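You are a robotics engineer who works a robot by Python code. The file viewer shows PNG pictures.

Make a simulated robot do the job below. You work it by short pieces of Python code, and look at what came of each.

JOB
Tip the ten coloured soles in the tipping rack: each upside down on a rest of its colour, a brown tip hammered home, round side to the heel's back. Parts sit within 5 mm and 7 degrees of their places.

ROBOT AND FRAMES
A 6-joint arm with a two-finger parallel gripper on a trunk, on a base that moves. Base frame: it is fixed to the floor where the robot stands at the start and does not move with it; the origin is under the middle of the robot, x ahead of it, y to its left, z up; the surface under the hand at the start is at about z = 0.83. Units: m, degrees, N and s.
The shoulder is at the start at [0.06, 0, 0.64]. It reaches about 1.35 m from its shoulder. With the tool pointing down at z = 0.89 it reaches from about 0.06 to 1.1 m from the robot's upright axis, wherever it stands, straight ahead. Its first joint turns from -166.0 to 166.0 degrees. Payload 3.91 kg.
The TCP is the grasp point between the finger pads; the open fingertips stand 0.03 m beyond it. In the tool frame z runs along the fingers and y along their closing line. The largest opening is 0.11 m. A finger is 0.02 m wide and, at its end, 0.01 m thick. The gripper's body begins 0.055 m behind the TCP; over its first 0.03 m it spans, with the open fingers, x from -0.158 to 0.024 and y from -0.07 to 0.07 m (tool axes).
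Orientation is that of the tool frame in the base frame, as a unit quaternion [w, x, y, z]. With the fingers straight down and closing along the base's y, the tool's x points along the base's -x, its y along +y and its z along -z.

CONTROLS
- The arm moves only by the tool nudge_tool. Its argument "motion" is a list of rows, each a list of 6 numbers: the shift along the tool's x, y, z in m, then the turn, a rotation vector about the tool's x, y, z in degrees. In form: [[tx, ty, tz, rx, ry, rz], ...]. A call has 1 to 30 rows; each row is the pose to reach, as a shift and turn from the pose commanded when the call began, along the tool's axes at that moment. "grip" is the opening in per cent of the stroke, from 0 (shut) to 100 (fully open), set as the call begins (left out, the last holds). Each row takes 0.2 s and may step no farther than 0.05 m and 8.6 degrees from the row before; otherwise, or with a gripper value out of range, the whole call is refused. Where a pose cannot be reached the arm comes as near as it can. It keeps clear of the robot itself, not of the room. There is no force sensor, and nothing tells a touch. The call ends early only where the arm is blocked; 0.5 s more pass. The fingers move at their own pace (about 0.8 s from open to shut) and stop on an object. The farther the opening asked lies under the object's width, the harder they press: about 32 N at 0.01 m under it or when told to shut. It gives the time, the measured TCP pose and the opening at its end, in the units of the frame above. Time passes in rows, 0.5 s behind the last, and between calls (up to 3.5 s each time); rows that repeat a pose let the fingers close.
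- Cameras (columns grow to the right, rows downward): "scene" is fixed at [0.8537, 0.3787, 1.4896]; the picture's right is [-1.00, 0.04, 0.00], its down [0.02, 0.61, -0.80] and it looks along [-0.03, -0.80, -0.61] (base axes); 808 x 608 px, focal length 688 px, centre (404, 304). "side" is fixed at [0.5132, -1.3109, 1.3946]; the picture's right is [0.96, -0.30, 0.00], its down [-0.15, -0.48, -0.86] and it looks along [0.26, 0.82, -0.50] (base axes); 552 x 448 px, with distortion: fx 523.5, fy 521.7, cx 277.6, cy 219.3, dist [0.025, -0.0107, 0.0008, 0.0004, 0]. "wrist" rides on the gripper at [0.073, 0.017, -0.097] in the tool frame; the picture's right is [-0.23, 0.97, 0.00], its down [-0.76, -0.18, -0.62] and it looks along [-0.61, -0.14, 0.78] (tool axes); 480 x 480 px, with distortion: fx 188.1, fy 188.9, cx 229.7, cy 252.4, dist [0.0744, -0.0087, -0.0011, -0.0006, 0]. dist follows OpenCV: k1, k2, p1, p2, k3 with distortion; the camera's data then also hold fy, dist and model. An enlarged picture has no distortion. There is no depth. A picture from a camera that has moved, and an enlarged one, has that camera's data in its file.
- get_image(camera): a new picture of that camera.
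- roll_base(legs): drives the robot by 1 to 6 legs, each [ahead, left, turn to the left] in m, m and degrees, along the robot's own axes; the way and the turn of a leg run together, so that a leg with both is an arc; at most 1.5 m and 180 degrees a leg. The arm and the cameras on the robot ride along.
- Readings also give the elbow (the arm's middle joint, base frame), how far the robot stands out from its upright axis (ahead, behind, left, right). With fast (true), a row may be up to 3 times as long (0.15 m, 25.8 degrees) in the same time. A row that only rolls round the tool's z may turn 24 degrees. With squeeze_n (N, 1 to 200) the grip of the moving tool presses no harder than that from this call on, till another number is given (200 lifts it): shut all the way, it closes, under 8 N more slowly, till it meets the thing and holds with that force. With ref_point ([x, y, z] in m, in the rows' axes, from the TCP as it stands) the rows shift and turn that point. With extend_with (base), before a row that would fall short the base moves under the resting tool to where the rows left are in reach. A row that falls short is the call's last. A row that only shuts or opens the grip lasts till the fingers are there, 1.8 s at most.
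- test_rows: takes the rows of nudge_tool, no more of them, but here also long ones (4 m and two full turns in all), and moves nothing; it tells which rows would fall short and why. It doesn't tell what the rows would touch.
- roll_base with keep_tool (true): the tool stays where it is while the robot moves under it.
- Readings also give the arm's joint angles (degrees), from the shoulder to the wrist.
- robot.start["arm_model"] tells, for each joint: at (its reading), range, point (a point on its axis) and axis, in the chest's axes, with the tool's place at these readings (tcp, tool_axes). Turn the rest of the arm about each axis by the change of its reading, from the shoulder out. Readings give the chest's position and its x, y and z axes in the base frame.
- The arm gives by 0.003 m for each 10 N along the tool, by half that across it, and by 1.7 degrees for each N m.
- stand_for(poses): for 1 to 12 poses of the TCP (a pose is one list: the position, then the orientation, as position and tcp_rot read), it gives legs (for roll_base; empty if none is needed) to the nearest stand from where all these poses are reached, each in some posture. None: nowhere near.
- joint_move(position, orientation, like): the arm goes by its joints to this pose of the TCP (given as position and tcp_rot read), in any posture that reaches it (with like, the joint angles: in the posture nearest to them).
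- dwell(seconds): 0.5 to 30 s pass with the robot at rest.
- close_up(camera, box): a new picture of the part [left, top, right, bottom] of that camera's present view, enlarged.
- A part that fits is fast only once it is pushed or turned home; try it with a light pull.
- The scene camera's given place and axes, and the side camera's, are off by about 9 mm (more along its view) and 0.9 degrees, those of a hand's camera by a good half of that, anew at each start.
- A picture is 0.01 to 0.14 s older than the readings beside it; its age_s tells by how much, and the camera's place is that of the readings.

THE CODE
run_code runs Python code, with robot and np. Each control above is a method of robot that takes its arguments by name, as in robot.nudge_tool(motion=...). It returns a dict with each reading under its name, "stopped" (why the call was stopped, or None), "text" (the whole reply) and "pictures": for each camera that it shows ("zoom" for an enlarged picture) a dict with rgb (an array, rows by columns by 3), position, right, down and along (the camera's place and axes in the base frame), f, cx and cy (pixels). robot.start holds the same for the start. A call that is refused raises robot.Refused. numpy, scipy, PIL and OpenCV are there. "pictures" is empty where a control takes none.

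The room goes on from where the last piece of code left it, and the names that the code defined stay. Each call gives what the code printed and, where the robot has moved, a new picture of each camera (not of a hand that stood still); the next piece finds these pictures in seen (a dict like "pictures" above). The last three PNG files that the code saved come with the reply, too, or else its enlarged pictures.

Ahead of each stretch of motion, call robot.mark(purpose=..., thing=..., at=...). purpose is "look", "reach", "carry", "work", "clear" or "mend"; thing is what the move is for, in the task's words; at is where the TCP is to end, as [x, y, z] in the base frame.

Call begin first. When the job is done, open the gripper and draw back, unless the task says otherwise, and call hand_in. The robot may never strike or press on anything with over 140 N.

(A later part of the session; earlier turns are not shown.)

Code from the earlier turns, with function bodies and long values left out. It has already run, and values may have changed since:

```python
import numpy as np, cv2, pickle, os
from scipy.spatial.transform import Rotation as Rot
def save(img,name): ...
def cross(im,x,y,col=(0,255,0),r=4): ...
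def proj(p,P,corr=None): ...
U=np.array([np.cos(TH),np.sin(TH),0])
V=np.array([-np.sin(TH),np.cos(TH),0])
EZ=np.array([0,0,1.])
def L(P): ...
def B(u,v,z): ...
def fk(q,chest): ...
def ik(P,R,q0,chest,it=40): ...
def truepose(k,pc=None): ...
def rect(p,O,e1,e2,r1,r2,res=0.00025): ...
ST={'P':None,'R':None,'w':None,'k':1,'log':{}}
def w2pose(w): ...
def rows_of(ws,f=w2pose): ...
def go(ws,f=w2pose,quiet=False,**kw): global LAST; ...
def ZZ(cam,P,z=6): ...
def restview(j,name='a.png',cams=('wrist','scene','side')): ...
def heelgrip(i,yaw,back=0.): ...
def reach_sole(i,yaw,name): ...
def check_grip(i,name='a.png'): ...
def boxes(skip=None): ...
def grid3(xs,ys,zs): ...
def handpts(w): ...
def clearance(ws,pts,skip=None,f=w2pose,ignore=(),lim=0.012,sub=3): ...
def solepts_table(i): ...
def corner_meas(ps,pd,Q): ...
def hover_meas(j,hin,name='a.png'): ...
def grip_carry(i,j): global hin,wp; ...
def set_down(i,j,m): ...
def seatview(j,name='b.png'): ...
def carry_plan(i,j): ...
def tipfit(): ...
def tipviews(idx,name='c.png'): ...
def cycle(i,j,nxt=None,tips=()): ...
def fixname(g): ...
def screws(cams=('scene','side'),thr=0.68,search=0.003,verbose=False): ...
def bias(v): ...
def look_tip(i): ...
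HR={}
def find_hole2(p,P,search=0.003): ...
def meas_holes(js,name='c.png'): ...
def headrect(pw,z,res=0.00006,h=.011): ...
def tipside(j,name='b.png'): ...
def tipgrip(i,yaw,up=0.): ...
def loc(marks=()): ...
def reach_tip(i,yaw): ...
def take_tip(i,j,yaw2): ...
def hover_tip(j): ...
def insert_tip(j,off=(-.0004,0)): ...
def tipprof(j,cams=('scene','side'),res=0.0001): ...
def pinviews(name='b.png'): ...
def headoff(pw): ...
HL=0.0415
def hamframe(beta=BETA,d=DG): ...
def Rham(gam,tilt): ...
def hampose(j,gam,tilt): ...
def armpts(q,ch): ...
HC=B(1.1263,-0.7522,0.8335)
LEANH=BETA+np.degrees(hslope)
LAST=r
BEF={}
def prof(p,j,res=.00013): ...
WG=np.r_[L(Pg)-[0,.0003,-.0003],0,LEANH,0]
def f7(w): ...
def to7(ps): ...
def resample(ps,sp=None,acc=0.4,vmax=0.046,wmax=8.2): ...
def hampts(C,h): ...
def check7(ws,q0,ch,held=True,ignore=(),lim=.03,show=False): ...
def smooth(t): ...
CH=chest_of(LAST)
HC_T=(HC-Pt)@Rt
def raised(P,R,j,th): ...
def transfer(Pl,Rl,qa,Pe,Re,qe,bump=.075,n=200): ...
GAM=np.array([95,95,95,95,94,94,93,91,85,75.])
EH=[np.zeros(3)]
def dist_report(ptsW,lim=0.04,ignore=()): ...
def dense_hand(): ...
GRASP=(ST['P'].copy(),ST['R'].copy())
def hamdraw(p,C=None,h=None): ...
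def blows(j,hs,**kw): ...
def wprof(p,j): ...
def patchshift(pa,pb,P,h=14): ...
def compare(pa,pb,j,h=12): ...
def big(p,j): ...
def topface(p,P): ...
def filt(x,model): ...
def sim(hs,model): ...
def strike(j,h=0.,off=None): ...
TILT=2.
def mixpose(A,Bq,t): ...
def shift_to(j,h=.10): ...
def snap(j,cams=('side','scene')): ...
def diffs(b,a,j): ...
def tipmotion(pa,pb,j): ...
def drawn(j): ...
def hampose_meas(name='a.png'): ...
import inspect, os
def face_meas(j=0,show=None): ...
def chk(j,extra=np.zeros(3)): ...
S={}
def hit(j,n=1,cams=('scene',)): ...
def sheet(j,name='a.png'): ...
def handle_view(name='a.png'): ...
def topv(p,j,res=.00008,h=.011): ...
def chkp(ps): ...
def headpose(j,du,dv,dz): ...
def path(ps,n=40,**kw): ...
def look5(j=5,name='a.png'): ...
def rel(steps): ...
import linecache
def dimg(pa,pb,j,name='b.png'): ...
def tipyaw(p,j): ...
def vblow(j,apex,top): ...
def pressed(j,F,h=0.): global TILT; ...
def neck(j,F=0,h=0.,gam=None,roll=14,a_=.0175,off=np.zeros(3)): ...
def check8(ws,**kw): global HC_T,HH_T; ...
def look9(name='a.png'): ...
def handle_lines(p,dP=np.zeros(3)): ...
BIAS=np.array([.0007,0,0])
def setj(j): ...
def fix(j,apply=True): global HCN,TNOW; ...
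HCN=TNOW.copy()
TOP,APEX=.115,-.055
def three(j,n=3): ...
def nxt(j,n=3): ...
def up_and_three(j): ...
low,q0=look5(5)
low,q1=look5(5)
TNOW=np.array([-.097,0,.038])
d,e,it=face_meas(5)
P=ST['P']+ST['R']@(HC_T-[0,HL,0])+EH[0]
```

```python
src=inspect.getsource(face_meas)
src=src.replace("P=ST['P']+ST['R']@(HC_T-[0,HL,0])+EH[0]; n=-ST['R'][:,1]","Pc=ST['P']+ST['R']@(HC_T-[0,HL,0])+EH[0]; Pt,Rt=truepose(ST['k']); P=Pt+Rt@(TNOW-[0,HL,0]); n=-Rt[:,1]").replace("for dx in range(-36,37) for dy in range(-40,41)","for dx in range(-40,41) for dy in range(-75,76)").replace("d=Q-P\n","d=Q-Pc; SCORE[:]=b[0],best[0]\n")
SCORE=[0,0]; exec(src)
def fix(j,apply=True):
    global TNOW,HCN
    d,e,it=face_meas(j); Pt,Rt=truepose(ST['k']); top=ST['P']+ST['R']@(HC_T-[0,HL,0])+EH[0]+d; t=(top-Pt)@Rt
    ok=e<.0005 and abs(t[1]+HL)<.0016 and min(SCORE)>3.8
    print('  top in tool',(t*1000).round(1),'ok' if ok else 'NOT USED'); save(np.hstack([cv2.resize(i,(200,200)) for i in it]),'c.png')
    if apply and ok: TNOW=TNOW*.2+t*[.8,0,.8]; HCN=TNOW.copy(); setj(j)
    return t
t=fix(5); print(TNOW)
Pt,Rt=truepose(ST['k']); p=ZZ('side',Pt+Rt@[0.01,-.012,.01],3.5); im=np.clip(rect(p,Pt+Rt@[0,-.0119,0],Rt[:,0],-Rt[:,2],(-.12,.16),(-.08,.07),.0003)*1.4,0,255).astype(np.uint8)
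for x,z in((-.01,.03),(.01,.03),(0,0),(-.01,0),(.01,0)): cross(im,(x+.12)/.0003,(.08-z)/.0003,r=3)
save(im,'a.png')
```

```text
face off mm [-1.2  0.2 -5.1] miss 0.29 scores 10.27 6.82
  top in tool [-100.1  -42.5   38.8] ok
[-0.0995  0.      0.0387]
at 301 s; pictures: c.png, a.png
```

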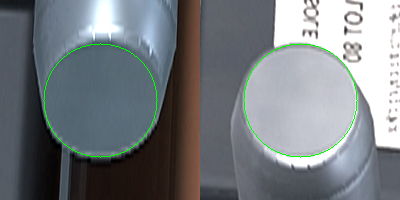

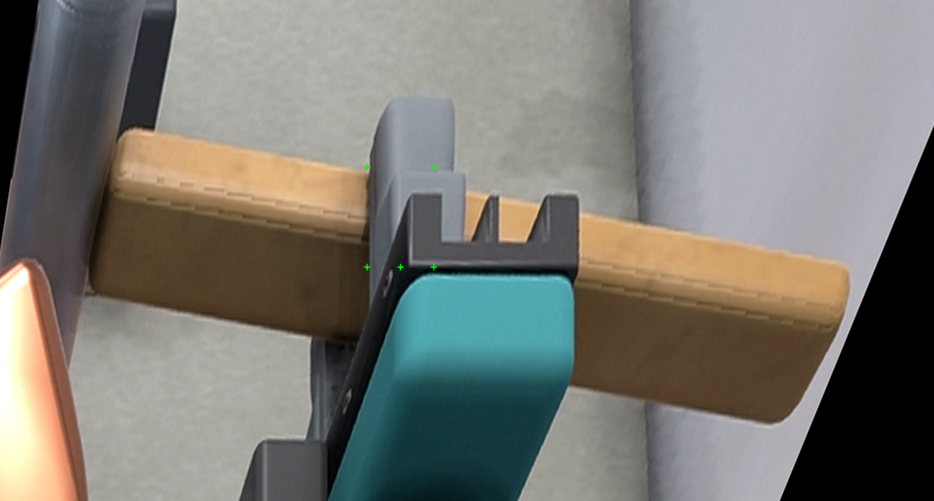

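```python
def setj(j): EH[0]=Rham(GAM[j],TILT)[0]@(TNOW+[-.0012,0,-.0007]-HC_T)+BIAS
setj(4); chkp([strike(4,h) for h in(TOP,.03,-.019)]); print(np.linalg.norm(strike(4,TOP)[0]-strike(4,APEX)[0]))
nxt(4)
```

```text
[-11.  19.   0. 100.  95.  73. 150.] 0.0 {'head': (0, 'rheel4', 2), 'rail': (15, 'strip', 2), 'copper': (8, 'rheel5', 2), 'wrist': (35, 'strip', 2), 'handle': (12, 'rheel4', 2), 'j6': (37, 'strip', 2)}
0.1484505992876578
k 182 t 302.6 rows 4 read-cmd mm [1.8 0.3 0.5] deg [-0.33  0.08 -0.02] grip 0.0238 q [-10.1, 16.3, 0.0, 95.2, 104.0, 78.2, 157.9] stopped None
k 183 t 305.6 rows 8 read-cmd mm [ 1.8 -4.3  1.4] deg [-0.13 -0.21 -0.21] grip 0.0238 q [-9.7, 16.0, 0.0, 95.4, 103.9, 78.4, 157.7] stopped None
  tip (array([0.028, 0.007]), array([-0.05,  0.15], dtype=float32), 0.994) [-0.0, -0.4] -> [-0.0, -1.2]
face off mm [-1.2 -4.9 -2.3] miss 0.1 scores 8.41 7.47
  top in tool [-102.9  -41.5   37. ] ok
at 306 s; pictures: scene, wrist, side, c.png, a.png
```

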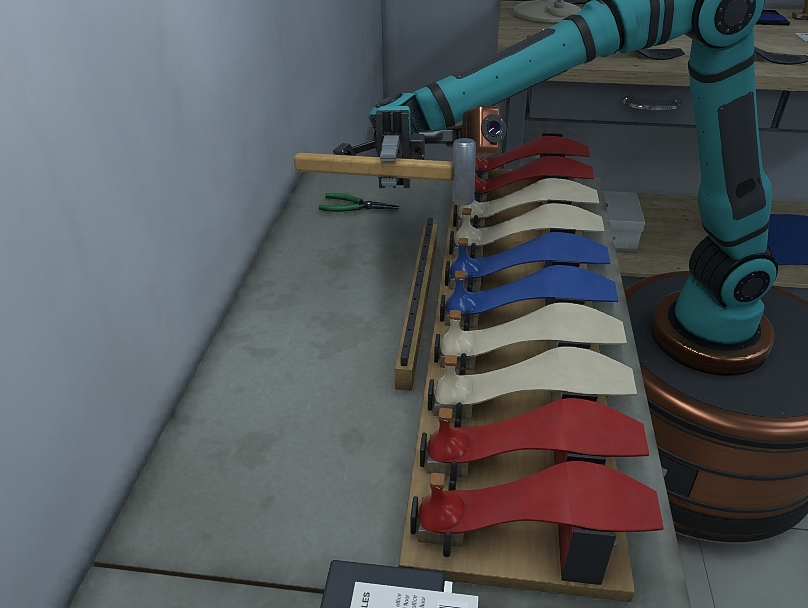

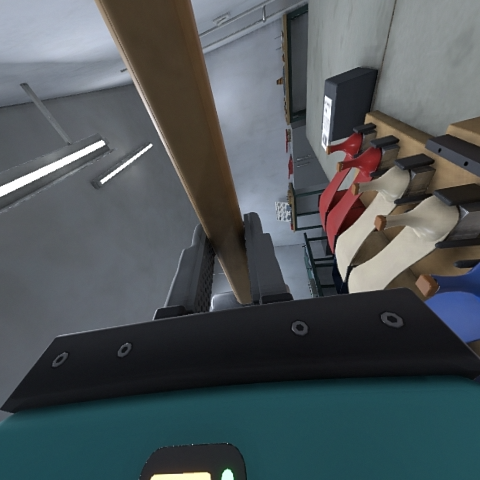

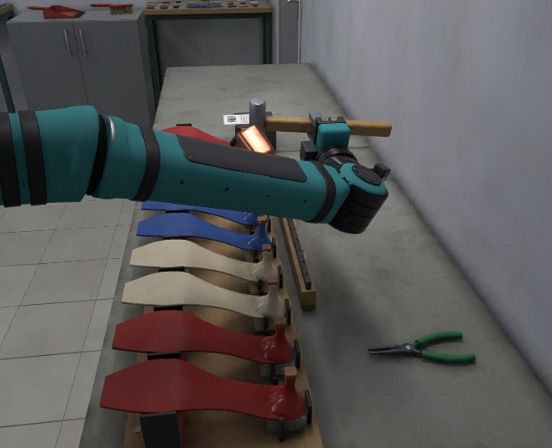

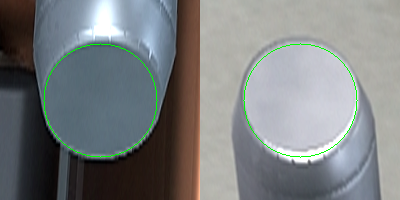

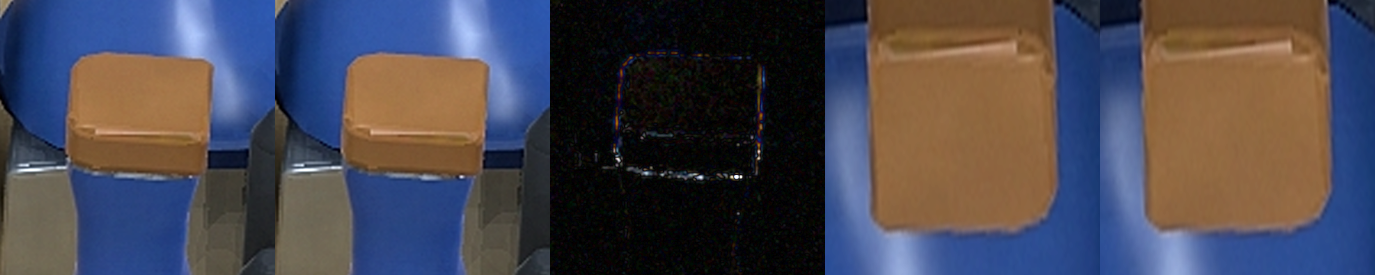

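```python
import time,re
def now():
    r=robot.close_up(camera='scene',box=[400,200,600,350]); return r.get('time_s',r['text'][:200])
print(now())
j=3; setj(j); chkp([strike(j,h) for h in(TOP,.03,-.019)])
robot.mark(purpose='work',thing='brown tip',at=list(strike(j,0)[0]))
go(shift_to(j,TOP),f=f7)
time.sleep(2); print('before blows',now(),now())
three(j)
```

```text
4.04 times; it has an f, cx and cy of its own
[-17.  23.   0.  94.  97.  68. 152.] 0.0 {'head': (-1, 'rheel3', 2), 'rail': (17, 'strip', 2), 'copper': (7, 'rheel4', 2), 'wrist': (37, 'strip', 2), 'handle': (12, 'rheel3', 2)}
k 184 t 307.0 rows 4 read-cmd mm [ 0.1 -1.3  2.3] deg [-0.17 -0.46 -0.09] grip 0.0238 q [-16.5, 20.2, 0.0, 89.4, 105.9, 72.8, 157.9] stopped None
before blows 4.04 times; it has an f, cx and cy of its own 4.04 times; it has an f, cx and cy of its own
k 185 t 309.4 rows 8 read-cmd mm [2.  0.2 0.8] deg [-0.06 -0.05  0.02] grip 0.0238 q [-16.5, 20.5, 0.0, 89.0, 105.9, 72.9, 158.3] stopped None
  tip (array([0.089, 0.05 ]), array([ 0.01, -0.1 ], dtype=float32), 0.993) [-0.2, 0.7] -> [0.1, 0.8]
face off mm [ 0.1 -0.6 -3.7] miss 0.2 scores 7.91 8.0
  top in tool [-104.5  -40.5   35.6] ok
at 309 s; pictures: scene, wrist, side, c.png, a.png
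```

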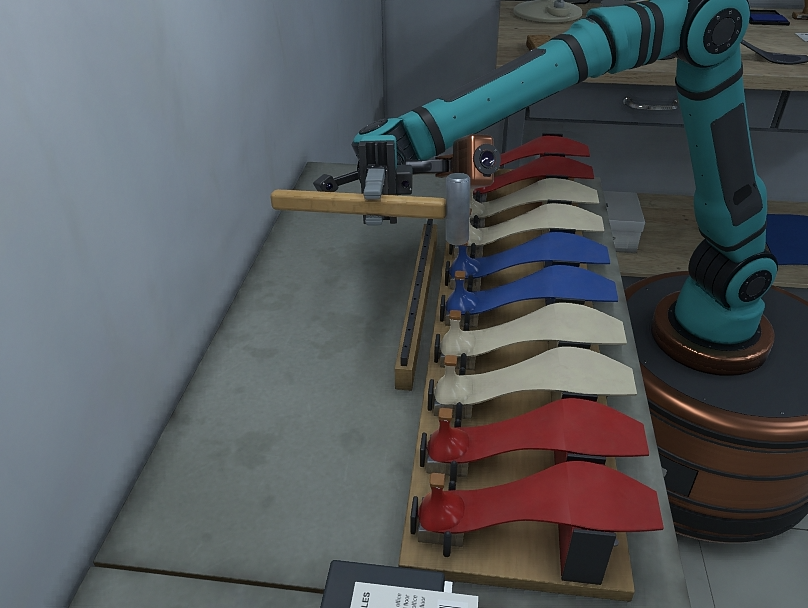

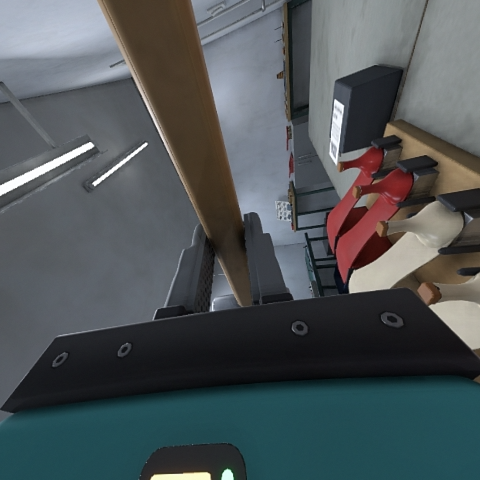

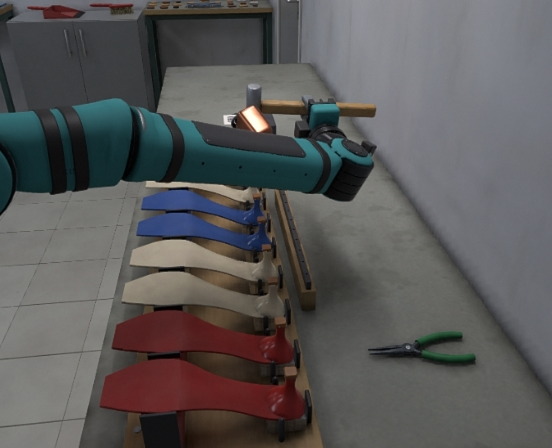

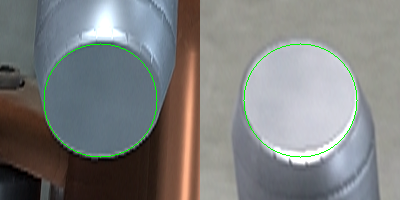

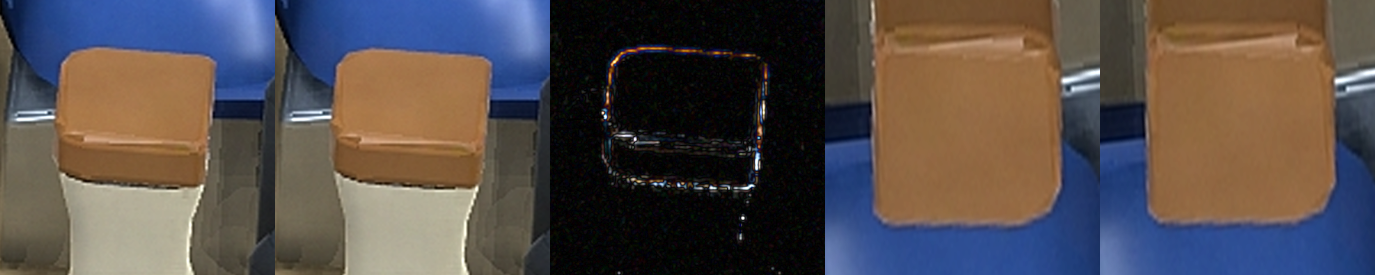

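```python
for j in(0,1,2): setj(j); chkp([strike(j,h) for h in(TOP,.03,-.019)]); print(j,robot.test_rows(motion=rows_of(to7([strike(j,h) for h in(TOP,APEX)]),f7))['text'])
nxt(2)
```

```text
[-32.  39.   0.  68.  98.  53. 161.] 0.0 {'head': (-1, 'rheel0', 2), 'copper': (8, 'rheel1', 2), 'handle': (12, 'rheel0', 2), 'forearm': (33, 'rheel3', 2)}
0 every row is in reach
[-28.  33.   0.  78.  99.  58. 157.] 0.0 {'head': (0, 'rheel1', 2), 'rail': (27, 'strip', 2), 'copper': (7, 'rheel2', 2), 'wrist': (38, 'strip', 2), 'handle': (12, 'rheel1', 2), 'forearm': (38, 'rheel4', 2)}
1 every row is in reach
[-23.  27.   0.  87.  99.  63. 154.] 0.0 {'head': (0, 'rheel2', 2), 'rail': (18, 'strip', 2), 'copper': (7, 'rheel3', 2), 'wrist': (38, 'strip', 2), 'handle': (12, 'rheel2', 2)}
2 every row is in reach
k 186 t 310.9 rows 4 read-cmd mm [0.5 0.8 1.6] deg [-0.06  0.03  0.11] grip 0.0238 q [-22.2, 24.8, 0.0, 82.5, 107.4, 67.0, 159.0] stopped None
k 187 t 313.1 rows 8 read-cmd mm [-0.6  0.8 -3. ] deg [-0.36 -0.24 -0.15] grip 0.0236 q [-22.3, 24.8, 0.0, 82.7, 107.4, 66.9, 158.5] stopped None
  tip (array([0.036, 0.051]), array([-0.04,  0.61], dtype=float32), 0.993) [0.3, 0.1] -> [0.9, 0.8]
face off mm [-4.9 -2.1 -8.4] miss 0.1 scores 7.54 7.12
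  top in tool [-109.   -40.5   31.8] ok
at 313 s; pictures: scene, wrist, side, c.png, a.png
```

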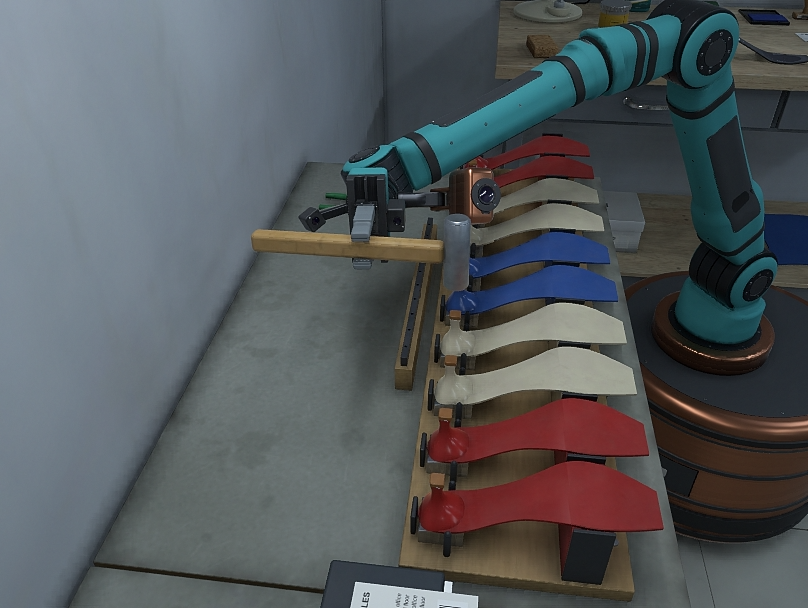

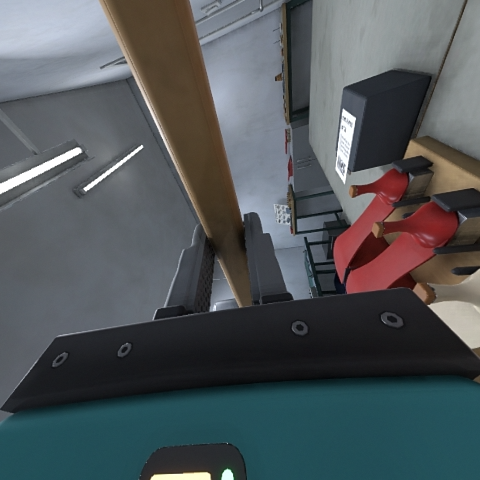

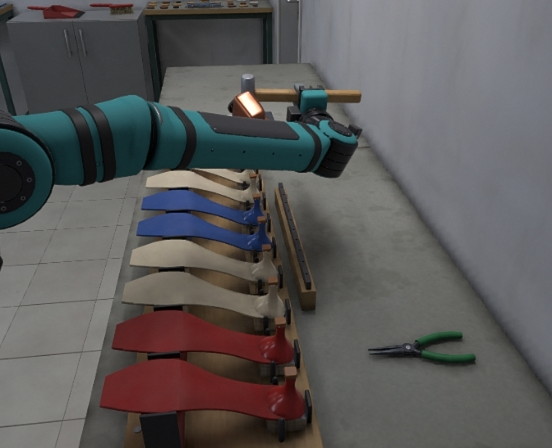

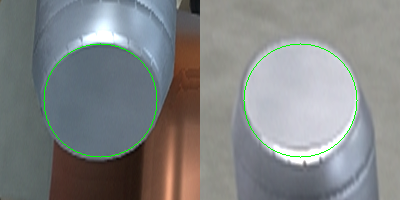

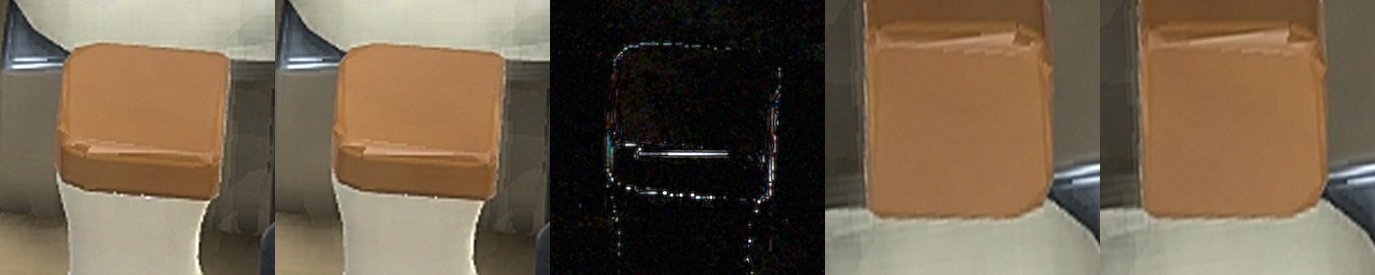

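```python
nxt(1)
```

```text
k 188 t 314.5 rows 4 read-cmd mm [ 0.3 -0.9  0.2] deg [-0.17 -0.46 -0.09] grip 0.0236 q [-27.3, 30.6, 0.0, 73.3, 107.9, 61.3, 160.5] stopped None
k 189 t 316.9 rows 8 read-cmd mm [ 0.1  2.1 -0.4] deg [ 0.12 -0.11  0.09] grip 0.0237 q [-27.4, 30.6, 0.0, 73.4, 108.3, 61.5, 160.6] stopped None
  tip (array([-0.023,  0.049]), array([-0.2 ,  0.33], dtype=float32), 0.9928) [-0.3, 1.8] -> [0.5, -0.8]
face off mm [-0.8 -0.9 -5.8] miss 0.2 scores 8.38 7.45
  top in tool [-109.3  -40.6   28.9] ok
at 317 s; pictures: scene, wrist, side, c.png, a.png
```

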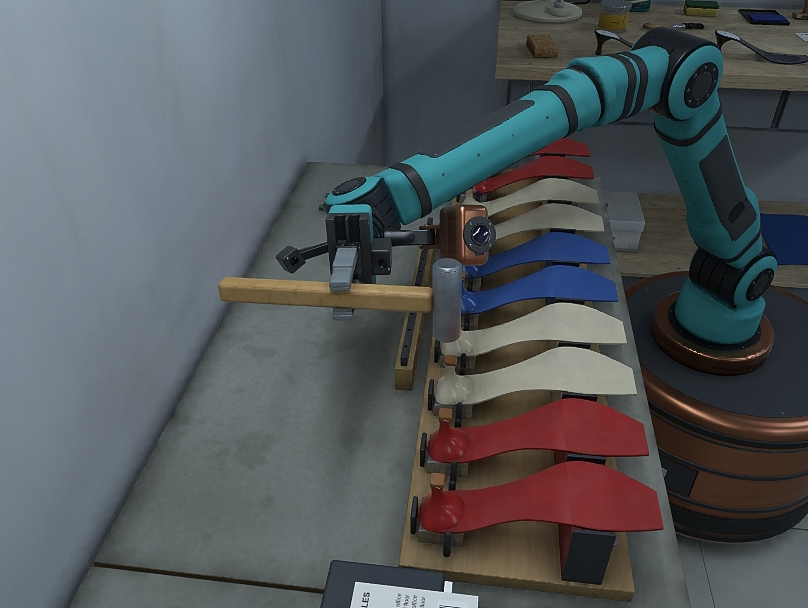

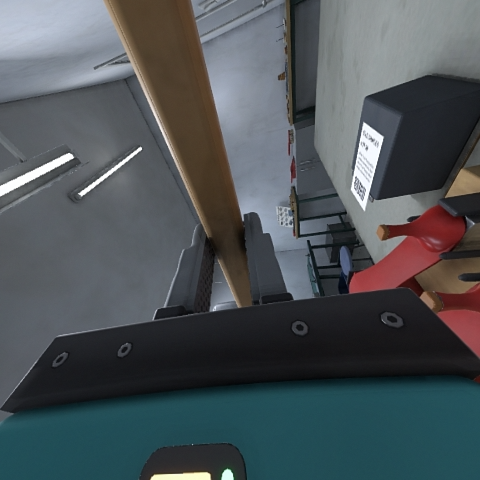

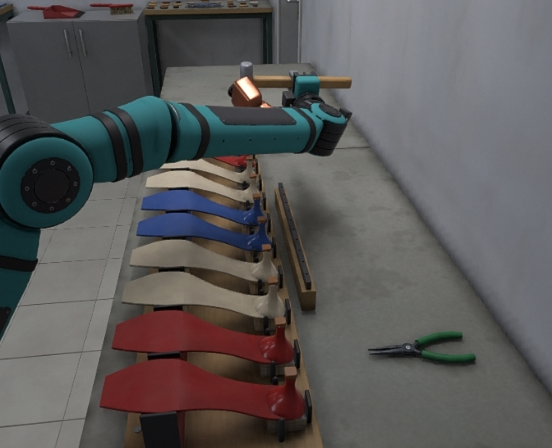

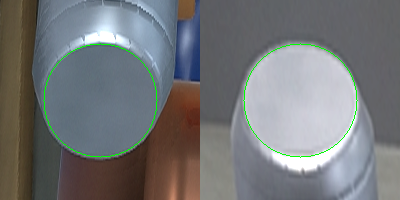

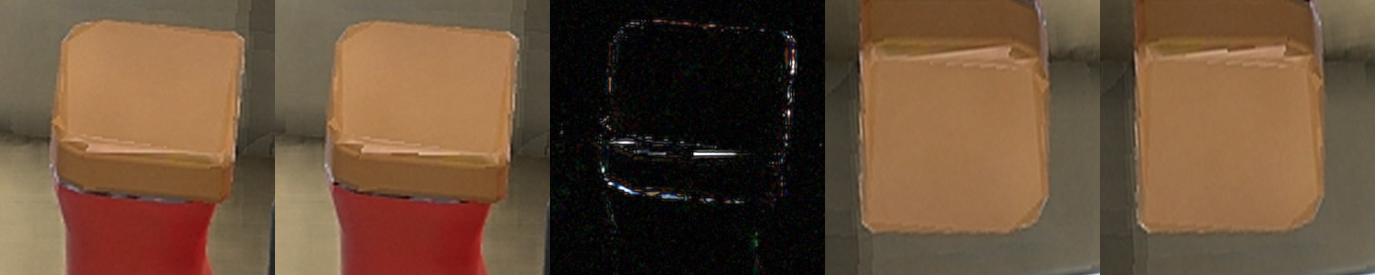

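```python
setj(0); chkp([strike(0,h) for h in(TOP,.03,-.019)]); print(robot.test_rows(motion=rows_of(to7([strike(0,h) for h in(TOP,APEX)]),f7))['text'])
nxt(0)
```

```text
[-32.  40.   0.  66.  98.  53. 162.] 0.0 {'head': (-1, 'rheel0', 2), 'copper': (7, 'rheel1', 2), 'handle': (12, 'rheel0', 2), 'forearm': (33, 'rheel3', 2)}
every row is in reach
k 190 t 318.2 rows 4 read-cmd mm [1.1 1.4 0.5] deg [ 0.12 -0.11  0.09] grip 0.0237 q [-31.9, 37.4, 0.0, 61.9, 107.4, 55.7, 164.2] stopped None
k 191 t 320.4 rows 8 read-cmd mm [-0.5  1.9  1.1] deg [-0.24  0.1  -0.13] grip 0.0237 q [-32.0, 37.3, 0.0, 61.8, 107.1, 55.3, 164.6] stopped None
  tip (array([0.145, 0.041]), array([-0.26,  0.21], dtype=float32), 0.9922) [-0.7, 0.9] -> [0.8, -1.0]
face off mm [ 0.4 -1.6 -5.5] miss 0.2 scores 8.07 7.2
  top in tool [-109.   -39.9   24.5] NOT USED
at 320 s; pictures: scene, wrist, side, c.png, a.png
```

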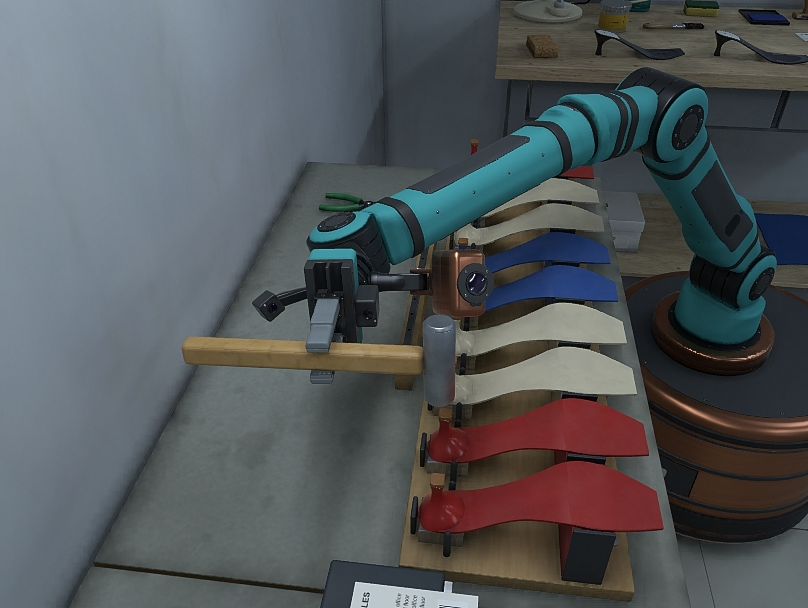

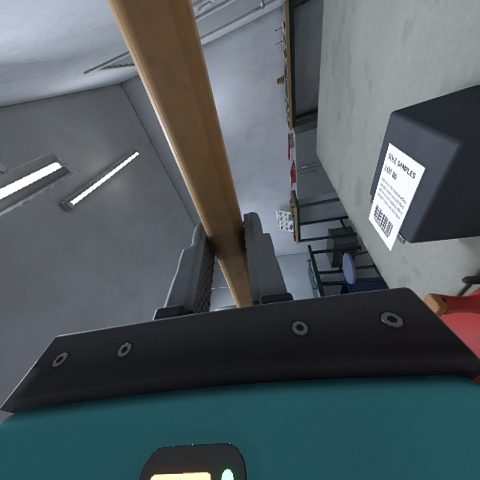

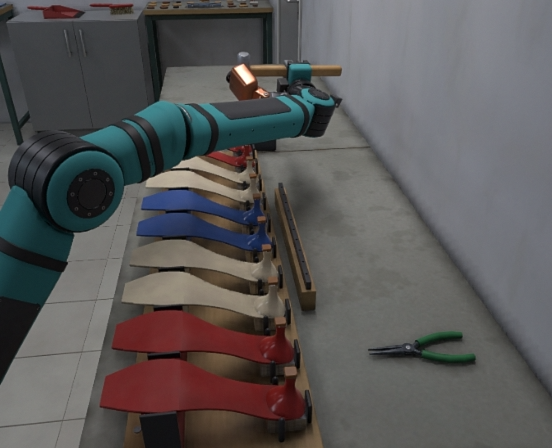

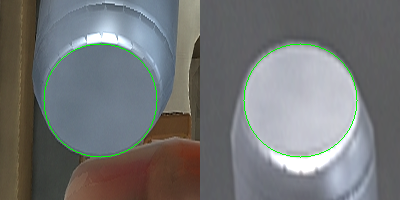

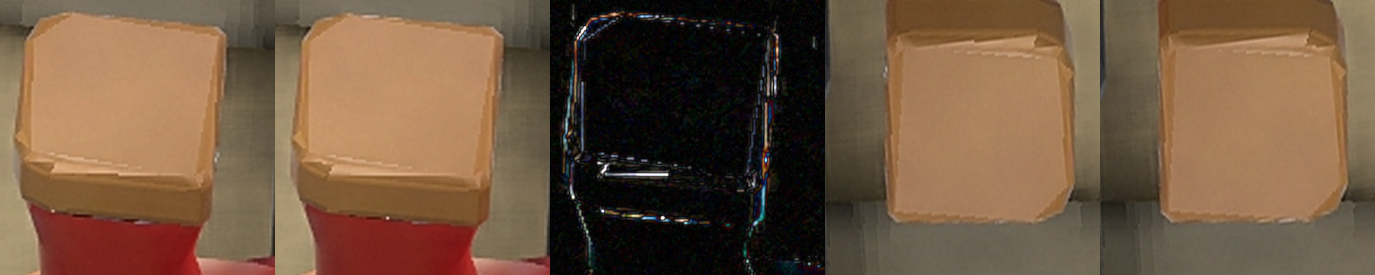

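```python
Pt,Rt=truepose(ST['k']); p=ZZ('scene',Pt+Rt@[0.0,-.012,.02],2.4); im=np.clip(rect(p,Pt+Rt@[0,-.0119,0],Rt[:,0],-Rt[:,2],(-.13,.15),(-.08,.04),.0003)*1.4,0,255).astype(np.uint8)
for x,z in((-.01,.03),(.01,.03),(0,0),(-.01,0),(.01,0)): cross(im,(x+.13)/.0003,(.08-z)/.0003,r=3)
save(im,'a.png')
print('GRASP',L(GRASP[0]),(np.c_[U,V,EZ].T@GRASP[1]).round(3),WG,LEANH,'HC',L(HC))
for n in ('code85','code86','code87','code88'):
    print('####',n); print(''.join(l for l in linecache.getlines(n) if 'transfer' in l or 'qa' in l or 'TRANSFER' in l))
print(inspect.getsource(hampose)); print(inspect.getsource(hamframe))
```

```text
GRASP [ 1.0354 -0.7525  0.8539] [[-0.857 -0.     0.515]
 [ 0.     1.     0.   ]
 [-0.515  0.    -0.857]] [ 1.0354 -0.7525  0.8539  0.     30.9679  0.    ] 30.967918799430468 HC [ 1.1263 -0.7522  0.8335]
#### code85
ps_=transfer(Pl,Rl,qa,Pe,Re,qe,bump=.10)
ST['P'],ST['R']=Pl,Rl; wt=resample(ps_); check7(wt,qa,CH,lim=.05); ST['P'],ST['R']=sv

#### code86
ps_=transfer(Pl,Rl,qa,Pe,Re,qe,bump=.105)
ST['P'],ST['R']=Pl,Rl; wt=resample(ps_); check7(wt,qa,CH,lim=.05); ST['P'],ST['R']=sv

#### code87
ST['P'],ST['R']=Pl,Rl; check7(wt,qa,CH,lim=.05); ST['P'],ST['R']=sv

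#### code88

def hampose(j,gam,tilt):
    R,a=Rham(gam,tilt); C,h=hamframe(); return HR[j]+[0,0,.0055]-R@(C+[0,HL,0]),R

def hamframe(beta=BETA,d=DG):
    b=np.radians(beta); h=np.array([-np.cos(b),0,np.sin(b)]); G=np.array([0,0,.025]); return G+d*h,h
at 320 s; pictures: a.png
```

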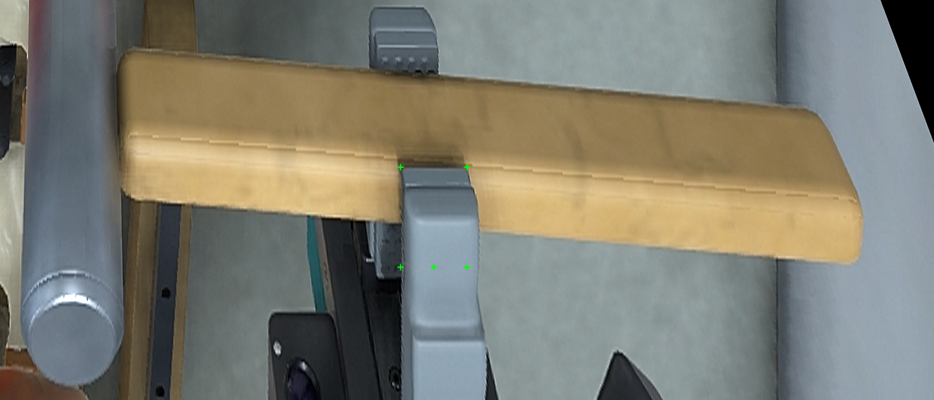

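```python
TNOW=np.array([-.109,0,.0285]); HCN=TNOW.copy(); HHN=np.array([-np.cos(np.radians(4.9)),0,np.sin(np.radians(4.9))])
def placepose(hu=1.103,up=0.,lean=6.4,c=None):
    R=w2pose([1,-.75,.9,0,lean,0])[1]; return B(hu,-.7522,.8340+up)-R@(HCN if c is None else c),R
Pp,Rp=placepose(); print(L(Pp))
Ph,Rh=placepose(1.085,.115)
qa=np.array(LAST['joint angles'],float)
# posture at the hover: follow on from the posture of the grasp
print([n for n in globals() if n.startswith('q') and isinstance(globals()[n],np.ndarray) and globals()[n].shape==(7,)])
print(globals().get('qe'))
qg=None
for guess in([0,30,0,90,0,60,0],[0,30,0,90,0,60,90],[0,30,0,90,0,60,-90],[0,30,0,90,0,60,160],[0,30,0,90,0,60,-160]):
    q,e=ik(Ph,Rh,np.array(guess,float),CH); print(q.round(0),round(e,5))
print(robot.start['arm_model']['range'])
```

```text
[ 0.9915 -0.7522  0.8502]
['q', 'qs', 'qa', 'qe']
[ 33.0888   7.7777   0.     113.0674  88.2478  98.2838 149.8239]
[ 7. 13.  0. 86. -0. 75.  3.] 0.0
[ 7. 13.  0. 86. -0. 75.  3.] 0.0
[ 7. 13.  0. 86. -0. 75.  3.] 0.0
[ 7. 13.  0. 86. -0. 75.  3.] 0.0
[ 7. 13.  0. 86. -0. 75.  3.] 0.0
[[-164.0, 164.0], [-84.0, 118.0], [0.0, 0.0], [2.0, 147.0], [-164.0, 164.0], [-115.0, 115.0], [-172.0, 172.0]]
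at 320 s; pictures: none, as the robot has not moved
```

```python
qh=ik(Ph,Rh,np.array([7,13,0,86,0,75,3.]),CH)[0]
def backpath(bump=.05,du=-.03,n=200,pw=1.):
    ps=[]; P0,R0=ST['P'],ST['R']; Ra=fk(qa,CH)[1]; dR=Rot.from_matrix(R0@Ra.T).as_rotvec()
    for t in np.linspace(0,1,n):
        q=qa+(qh-qa)*t; R=Rot.from_rotvec(dR*(1-t)).as_matrix()@fk(q,CH)[1]
        ps.append((P0+(Ph-P0)*t+(EZ*bump+U*du)*np.sin(np.pi*t),R))
    return ps
for bump,du in((.03,0),(.06,-.02),(.08,-.04)):
    ws=resample(backpath(bump,du),acc=.4,wmax=8.2); check8(ws,lim=.08)
ws=resample(backpath(.06,-.02),acc=.4,wmax=8.2)
for w in ws:
    P,R=f7(w); h=R@HCN; m=np.cross(h-R@[0,0,.02],-EZ)@R[:,1]
    print(L(P).round(3),'head',L(P+h).round(3),'twist lever mm',round(m*1000))
print(robot.test_rows(motion=rows_of(ws,f7))['text'])
```

```text
rows 28 joint margin 8 {'copper': (25, 'rheel3', 7), 'head': (50, 'rheel3', 10), 'handle': (34, 'rheel9', 27)}
rows 28 joint margin 8 {'copper': (34, 'wall', 28), 'head': (56, 'rheel2', 7), 'handle': (34, 'rheel9', 27)}
rows 28 joint margin 8 {'copper': (34, 'wall', 28), 'head': (60, 'rheel2', 7), 'handle': (33, 'rheel9', 27)}
[0.916 0.033 1.065] head [0.805 0.052 1.069] twist lever mm -15
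[0.916 0.015 1.067] head [0.806 0.034 1.06 ] twist lever mm -12
[ 0.916 -0.012  1.07 ] head [0.808 0.008 1.047] twist lever mm -8
[ 0.916 -0.04   1.073] head [ 0.812 -0.02   1.034] twist lever mm -3
[ 0.916 -0.067  1.076] head [ 0.818 -0.05   1.023] twist lever mm 1
[ 0.916 -0.095  1.078] head [ 0.826 -0.081  1.011] twist lever mm 6
[ 0.916 -0.123  1.08 ] head [ 0.836 -0.113  1.001] twist lever mm 11
[ 0.917 -0.152  1.082] head [ 0.848 -0.147  0.993] twist lever mm 17
[ 0.917 -0.181  1.083] head [ 0.86  -0.182  0.985] twist lever mm 23
[ 0.918 -0.21   1.083] head [ 0.874 -0.218  0.98 ] twist lever mm 28
[ 0.919 -0.239  1.083] head [ 0.889 -0.254  0.975] twist lever mm 34
[ 0.92  -0.269  1.082] head [ 0.904 -0.291  0.973] twist lever mm 41
[ 0.921 -0.299  1.08 ] head [ 0.92  -0.329  0.972] twist lever mm 47
[ 0.923 -0.329  1.078] head [ 0.936 -0.366  0.972] twist lever mm 53
[ 0.925 -0.36   1.074] head [ 0.952 -0.403  0.973] twist lever mm 60
[ 0.928 -0.391  1.07 ] head [ 0.967 -0.439  0.975] twist lever mm 66
[ 0.931 -0.423  1.064] head [ 0.982 -0.474  0.978] twist lever mm 72
[ 0.934 -0.455  1.058] head [ 0.997 -0.508  0.981] twist lever mm 79
[ 0.937 -0.487  1.05 ] head [ 1.011 -0.54   0.984] twist lever mm 84
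[ 0.941 -0.52   1.042] head [ 1.023 -0.571  0.986] twist lever mm 90
[ 0.945 -0.552  1.033] head [ 1.035 -0.601  0.986] twist lever mm 95
[ 0.949 -0.586  1.023] head [ 1.046 -0.629  0.986] twist lever mm 99
[ 0.954 -0.619  1.012] head [ 1.057 -0.656  0.983] twist lever mm 103
[ 0.959 -0.653  1.   ] head [ 1.065 -0.682  0.978] twist lever mm 105
[ 0.964 -0.688  0.988] head [ 1.073 -0.706  0.97 ] twist lever mm 108
[ 0.969 -0.721  0.976] head [ 1.08 -0.73  0.96] twist lever mm 109
[ 0.972 -0.743  0.968] head [ 1.084 -0.746  0.952] twist lever mm 109
[ 0.974 -0.752  0.965] head [ 1.085 -0.752  0.949] twist lever mm 109
every row is in reach
at 320 s; pictures: scene, wrist, side
```

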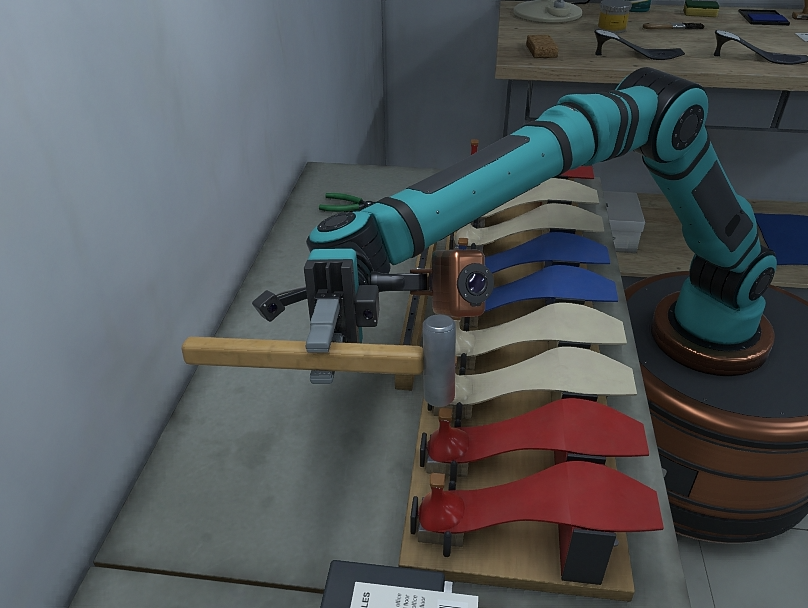

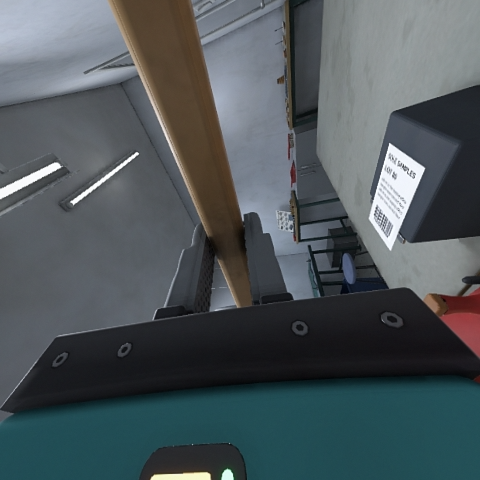

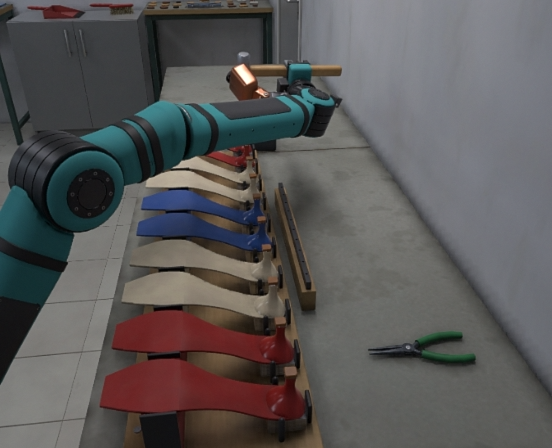

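```python
robot.mark(purpose='carry',thing='hammer',at=list(Pp))
go(ws,f=f7)
Pt,Rt=truepose(ST['k'])
def hamdraw2(p):
    im=np.clip(p['rgb']*1.4,0,255).astype(np.uint8); y=np.array([0,1.,0]); n=np.cross(HHN,y)
    for s in(-HL,HL):
        for a in np.linspace(0,2*np.pi,12,endpoint=False): cross(im,*proj(p,Pt+Rt@(HCN+y*s+.0113*(HHN*np.cos(a)+n*np.sin(a)))),r=2)
    for a in(-.011,.011):
        for b in(-.007,.007): cross(im,*proj(p,Pt+Rt@(HCN-HHN*.237+y*a+n*b)),col=(255,255,0),r=2)
    return im
save(hamdraw2(ZZ('scene',Pt+Rt@[-.02,0,-.01],3.2)),'a.png'); save(hamdraw2(ZZ('side',Pt+Rt@[-.02,0,0],1.6)),'b.png')
```

```text
k 192 t 327.9 rows 28 read-cmd mm [-0.   0.8 -0.7] deg [-0.05  0.3   0.13] grip 0.0237 q [6.6, 12.5, 0.0, 86.2, -0.4, 74.9, 3.3] stopped None
at 328 s; pictures: scene, wrist, side, a.png, b.png
```

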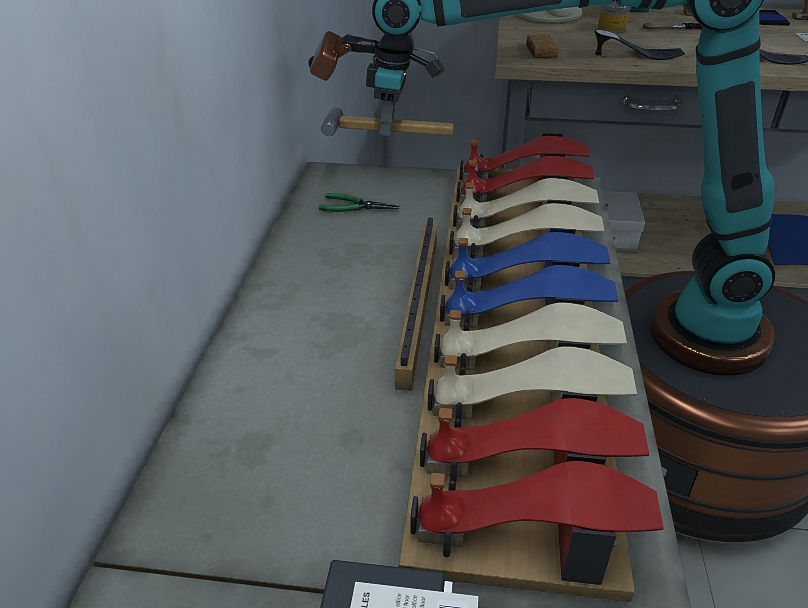

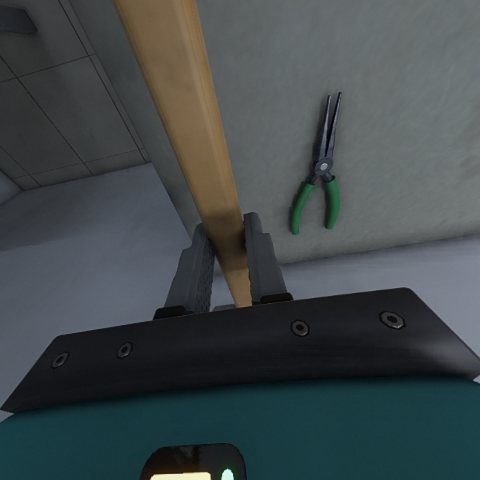

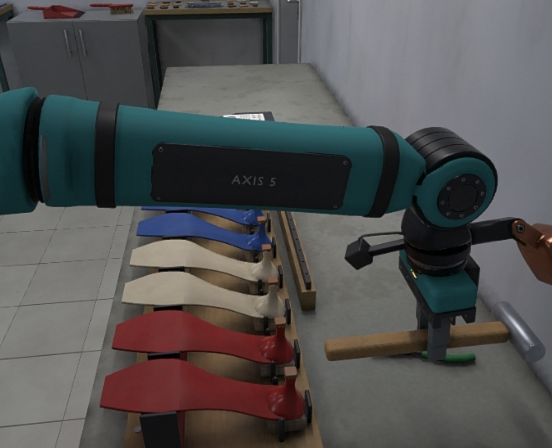

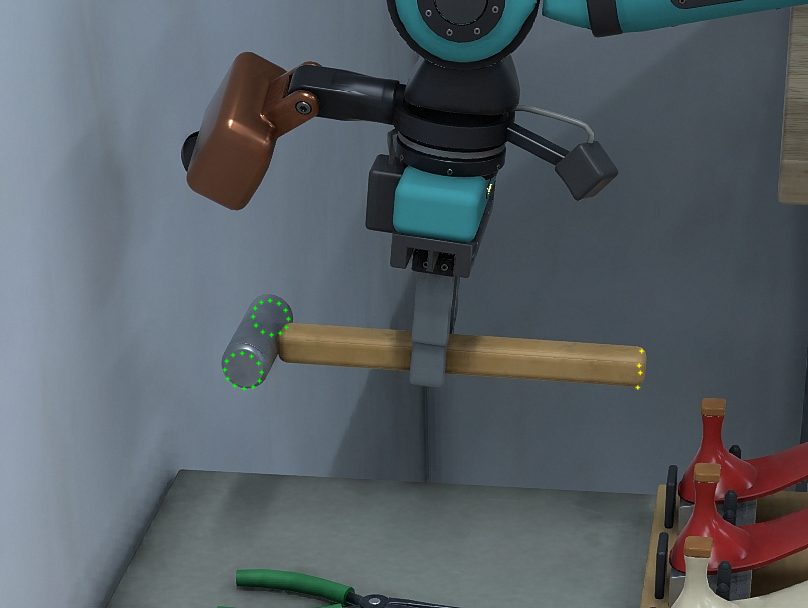

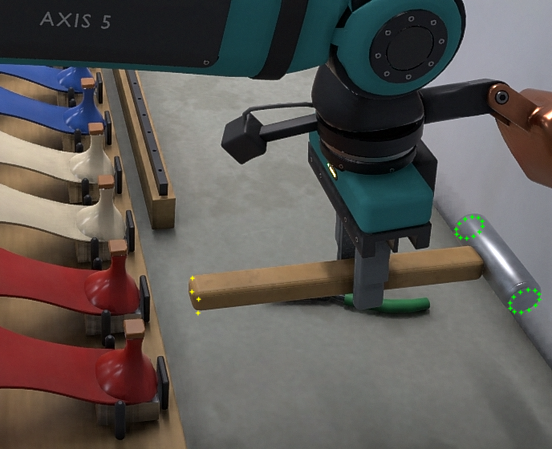

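```python
ims=[];pr=[]; FIN={}
for j in range(10):
    p=ZZ('scene',HR[j],6); FIN[j]=p; im=topv(p,j).copy()
    for x in (40,235): cv2.line(im,(x,0),(x,274),(0,255,0),1); cv2.line(im,(0,x),(274,x),(0,255,0),1)
    cv2.putText(im,str(j),(5,20),0,.7,(255,255,0),2); ims.append(im); pr.append(cv2.resize(prof(p,j),(275,275)))
    print(j,tipyaw(p,j), tipmotion(S[j][-1]['scene'],p,j) if j in S else None)
save(np.vstack([np.hstack(ims[:5]),np.hstack(ims[5:])]),'a.png'); save(np.vstack([np.hstack(pr[:5]),np.hstack(pr[5:])]),'b.png')
sd=[]
for j in range(5,10):
    p=ZZ('side',HR[j],6); im=topv(p,j).copy()
    for x in (40,235): cv2.line(im,(x,0),(x,274),(0,255,0),1); cv2.line(im,(0,x),(274,x),(0,255,0),1)
    sd.append(im)
save(np.hstack(sd),'c.png')
```

```text
0 [0.7, -0.7] (array([ 0.029, -0.051]), array([-0.56,  0.17], dtype=float32), 0.9782)
1 [0.5, -0.9] (array([-0.003, -0.022]), array([-0.21,  0.15], dtype=float32), 0.9834)
2 [0.9, 0.8] (array([-0.017, -0.021]), array([ 0.11, -0.25], dtype=float32), 0.9922)
3 [0.2, 0.8] (array([-0.012, -0.028]), array([ 0.02, -0.42], dtype=float32), 0.9833)
4 [-0.0, -0.9] (array([ 0.007, -0.056]), array([0.14, 0.1 ], dtype=float32), 0.9861)
5 [-2.2, -2.9] (array([ 0.014, -0.02 ]), array([ 0.23, -0.42], dtype=float32), 0.9946)
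6 [-1.7, 1.2] (array([0.084, 0.302]), array([ 1.69, -3.72], dtype=float32), 0.9895)
7 [-5.3, 1.0] (array([ 0.046, -0.078]), array([-0.62,  0.39], dtype=float32), 0.9921)
8 [-6.2, -1.7] (array([ 0.043, -0.049]), array([-0.45,  0.93], dtype=float32), 0.9942)
9 [-5.6, -4.1] (array([ 0.11, -0.05]), array([ 0.25, -1.79], dtype=float32), 0.8779)
at 328 s; pictures: a.png, b.png, c.png
```

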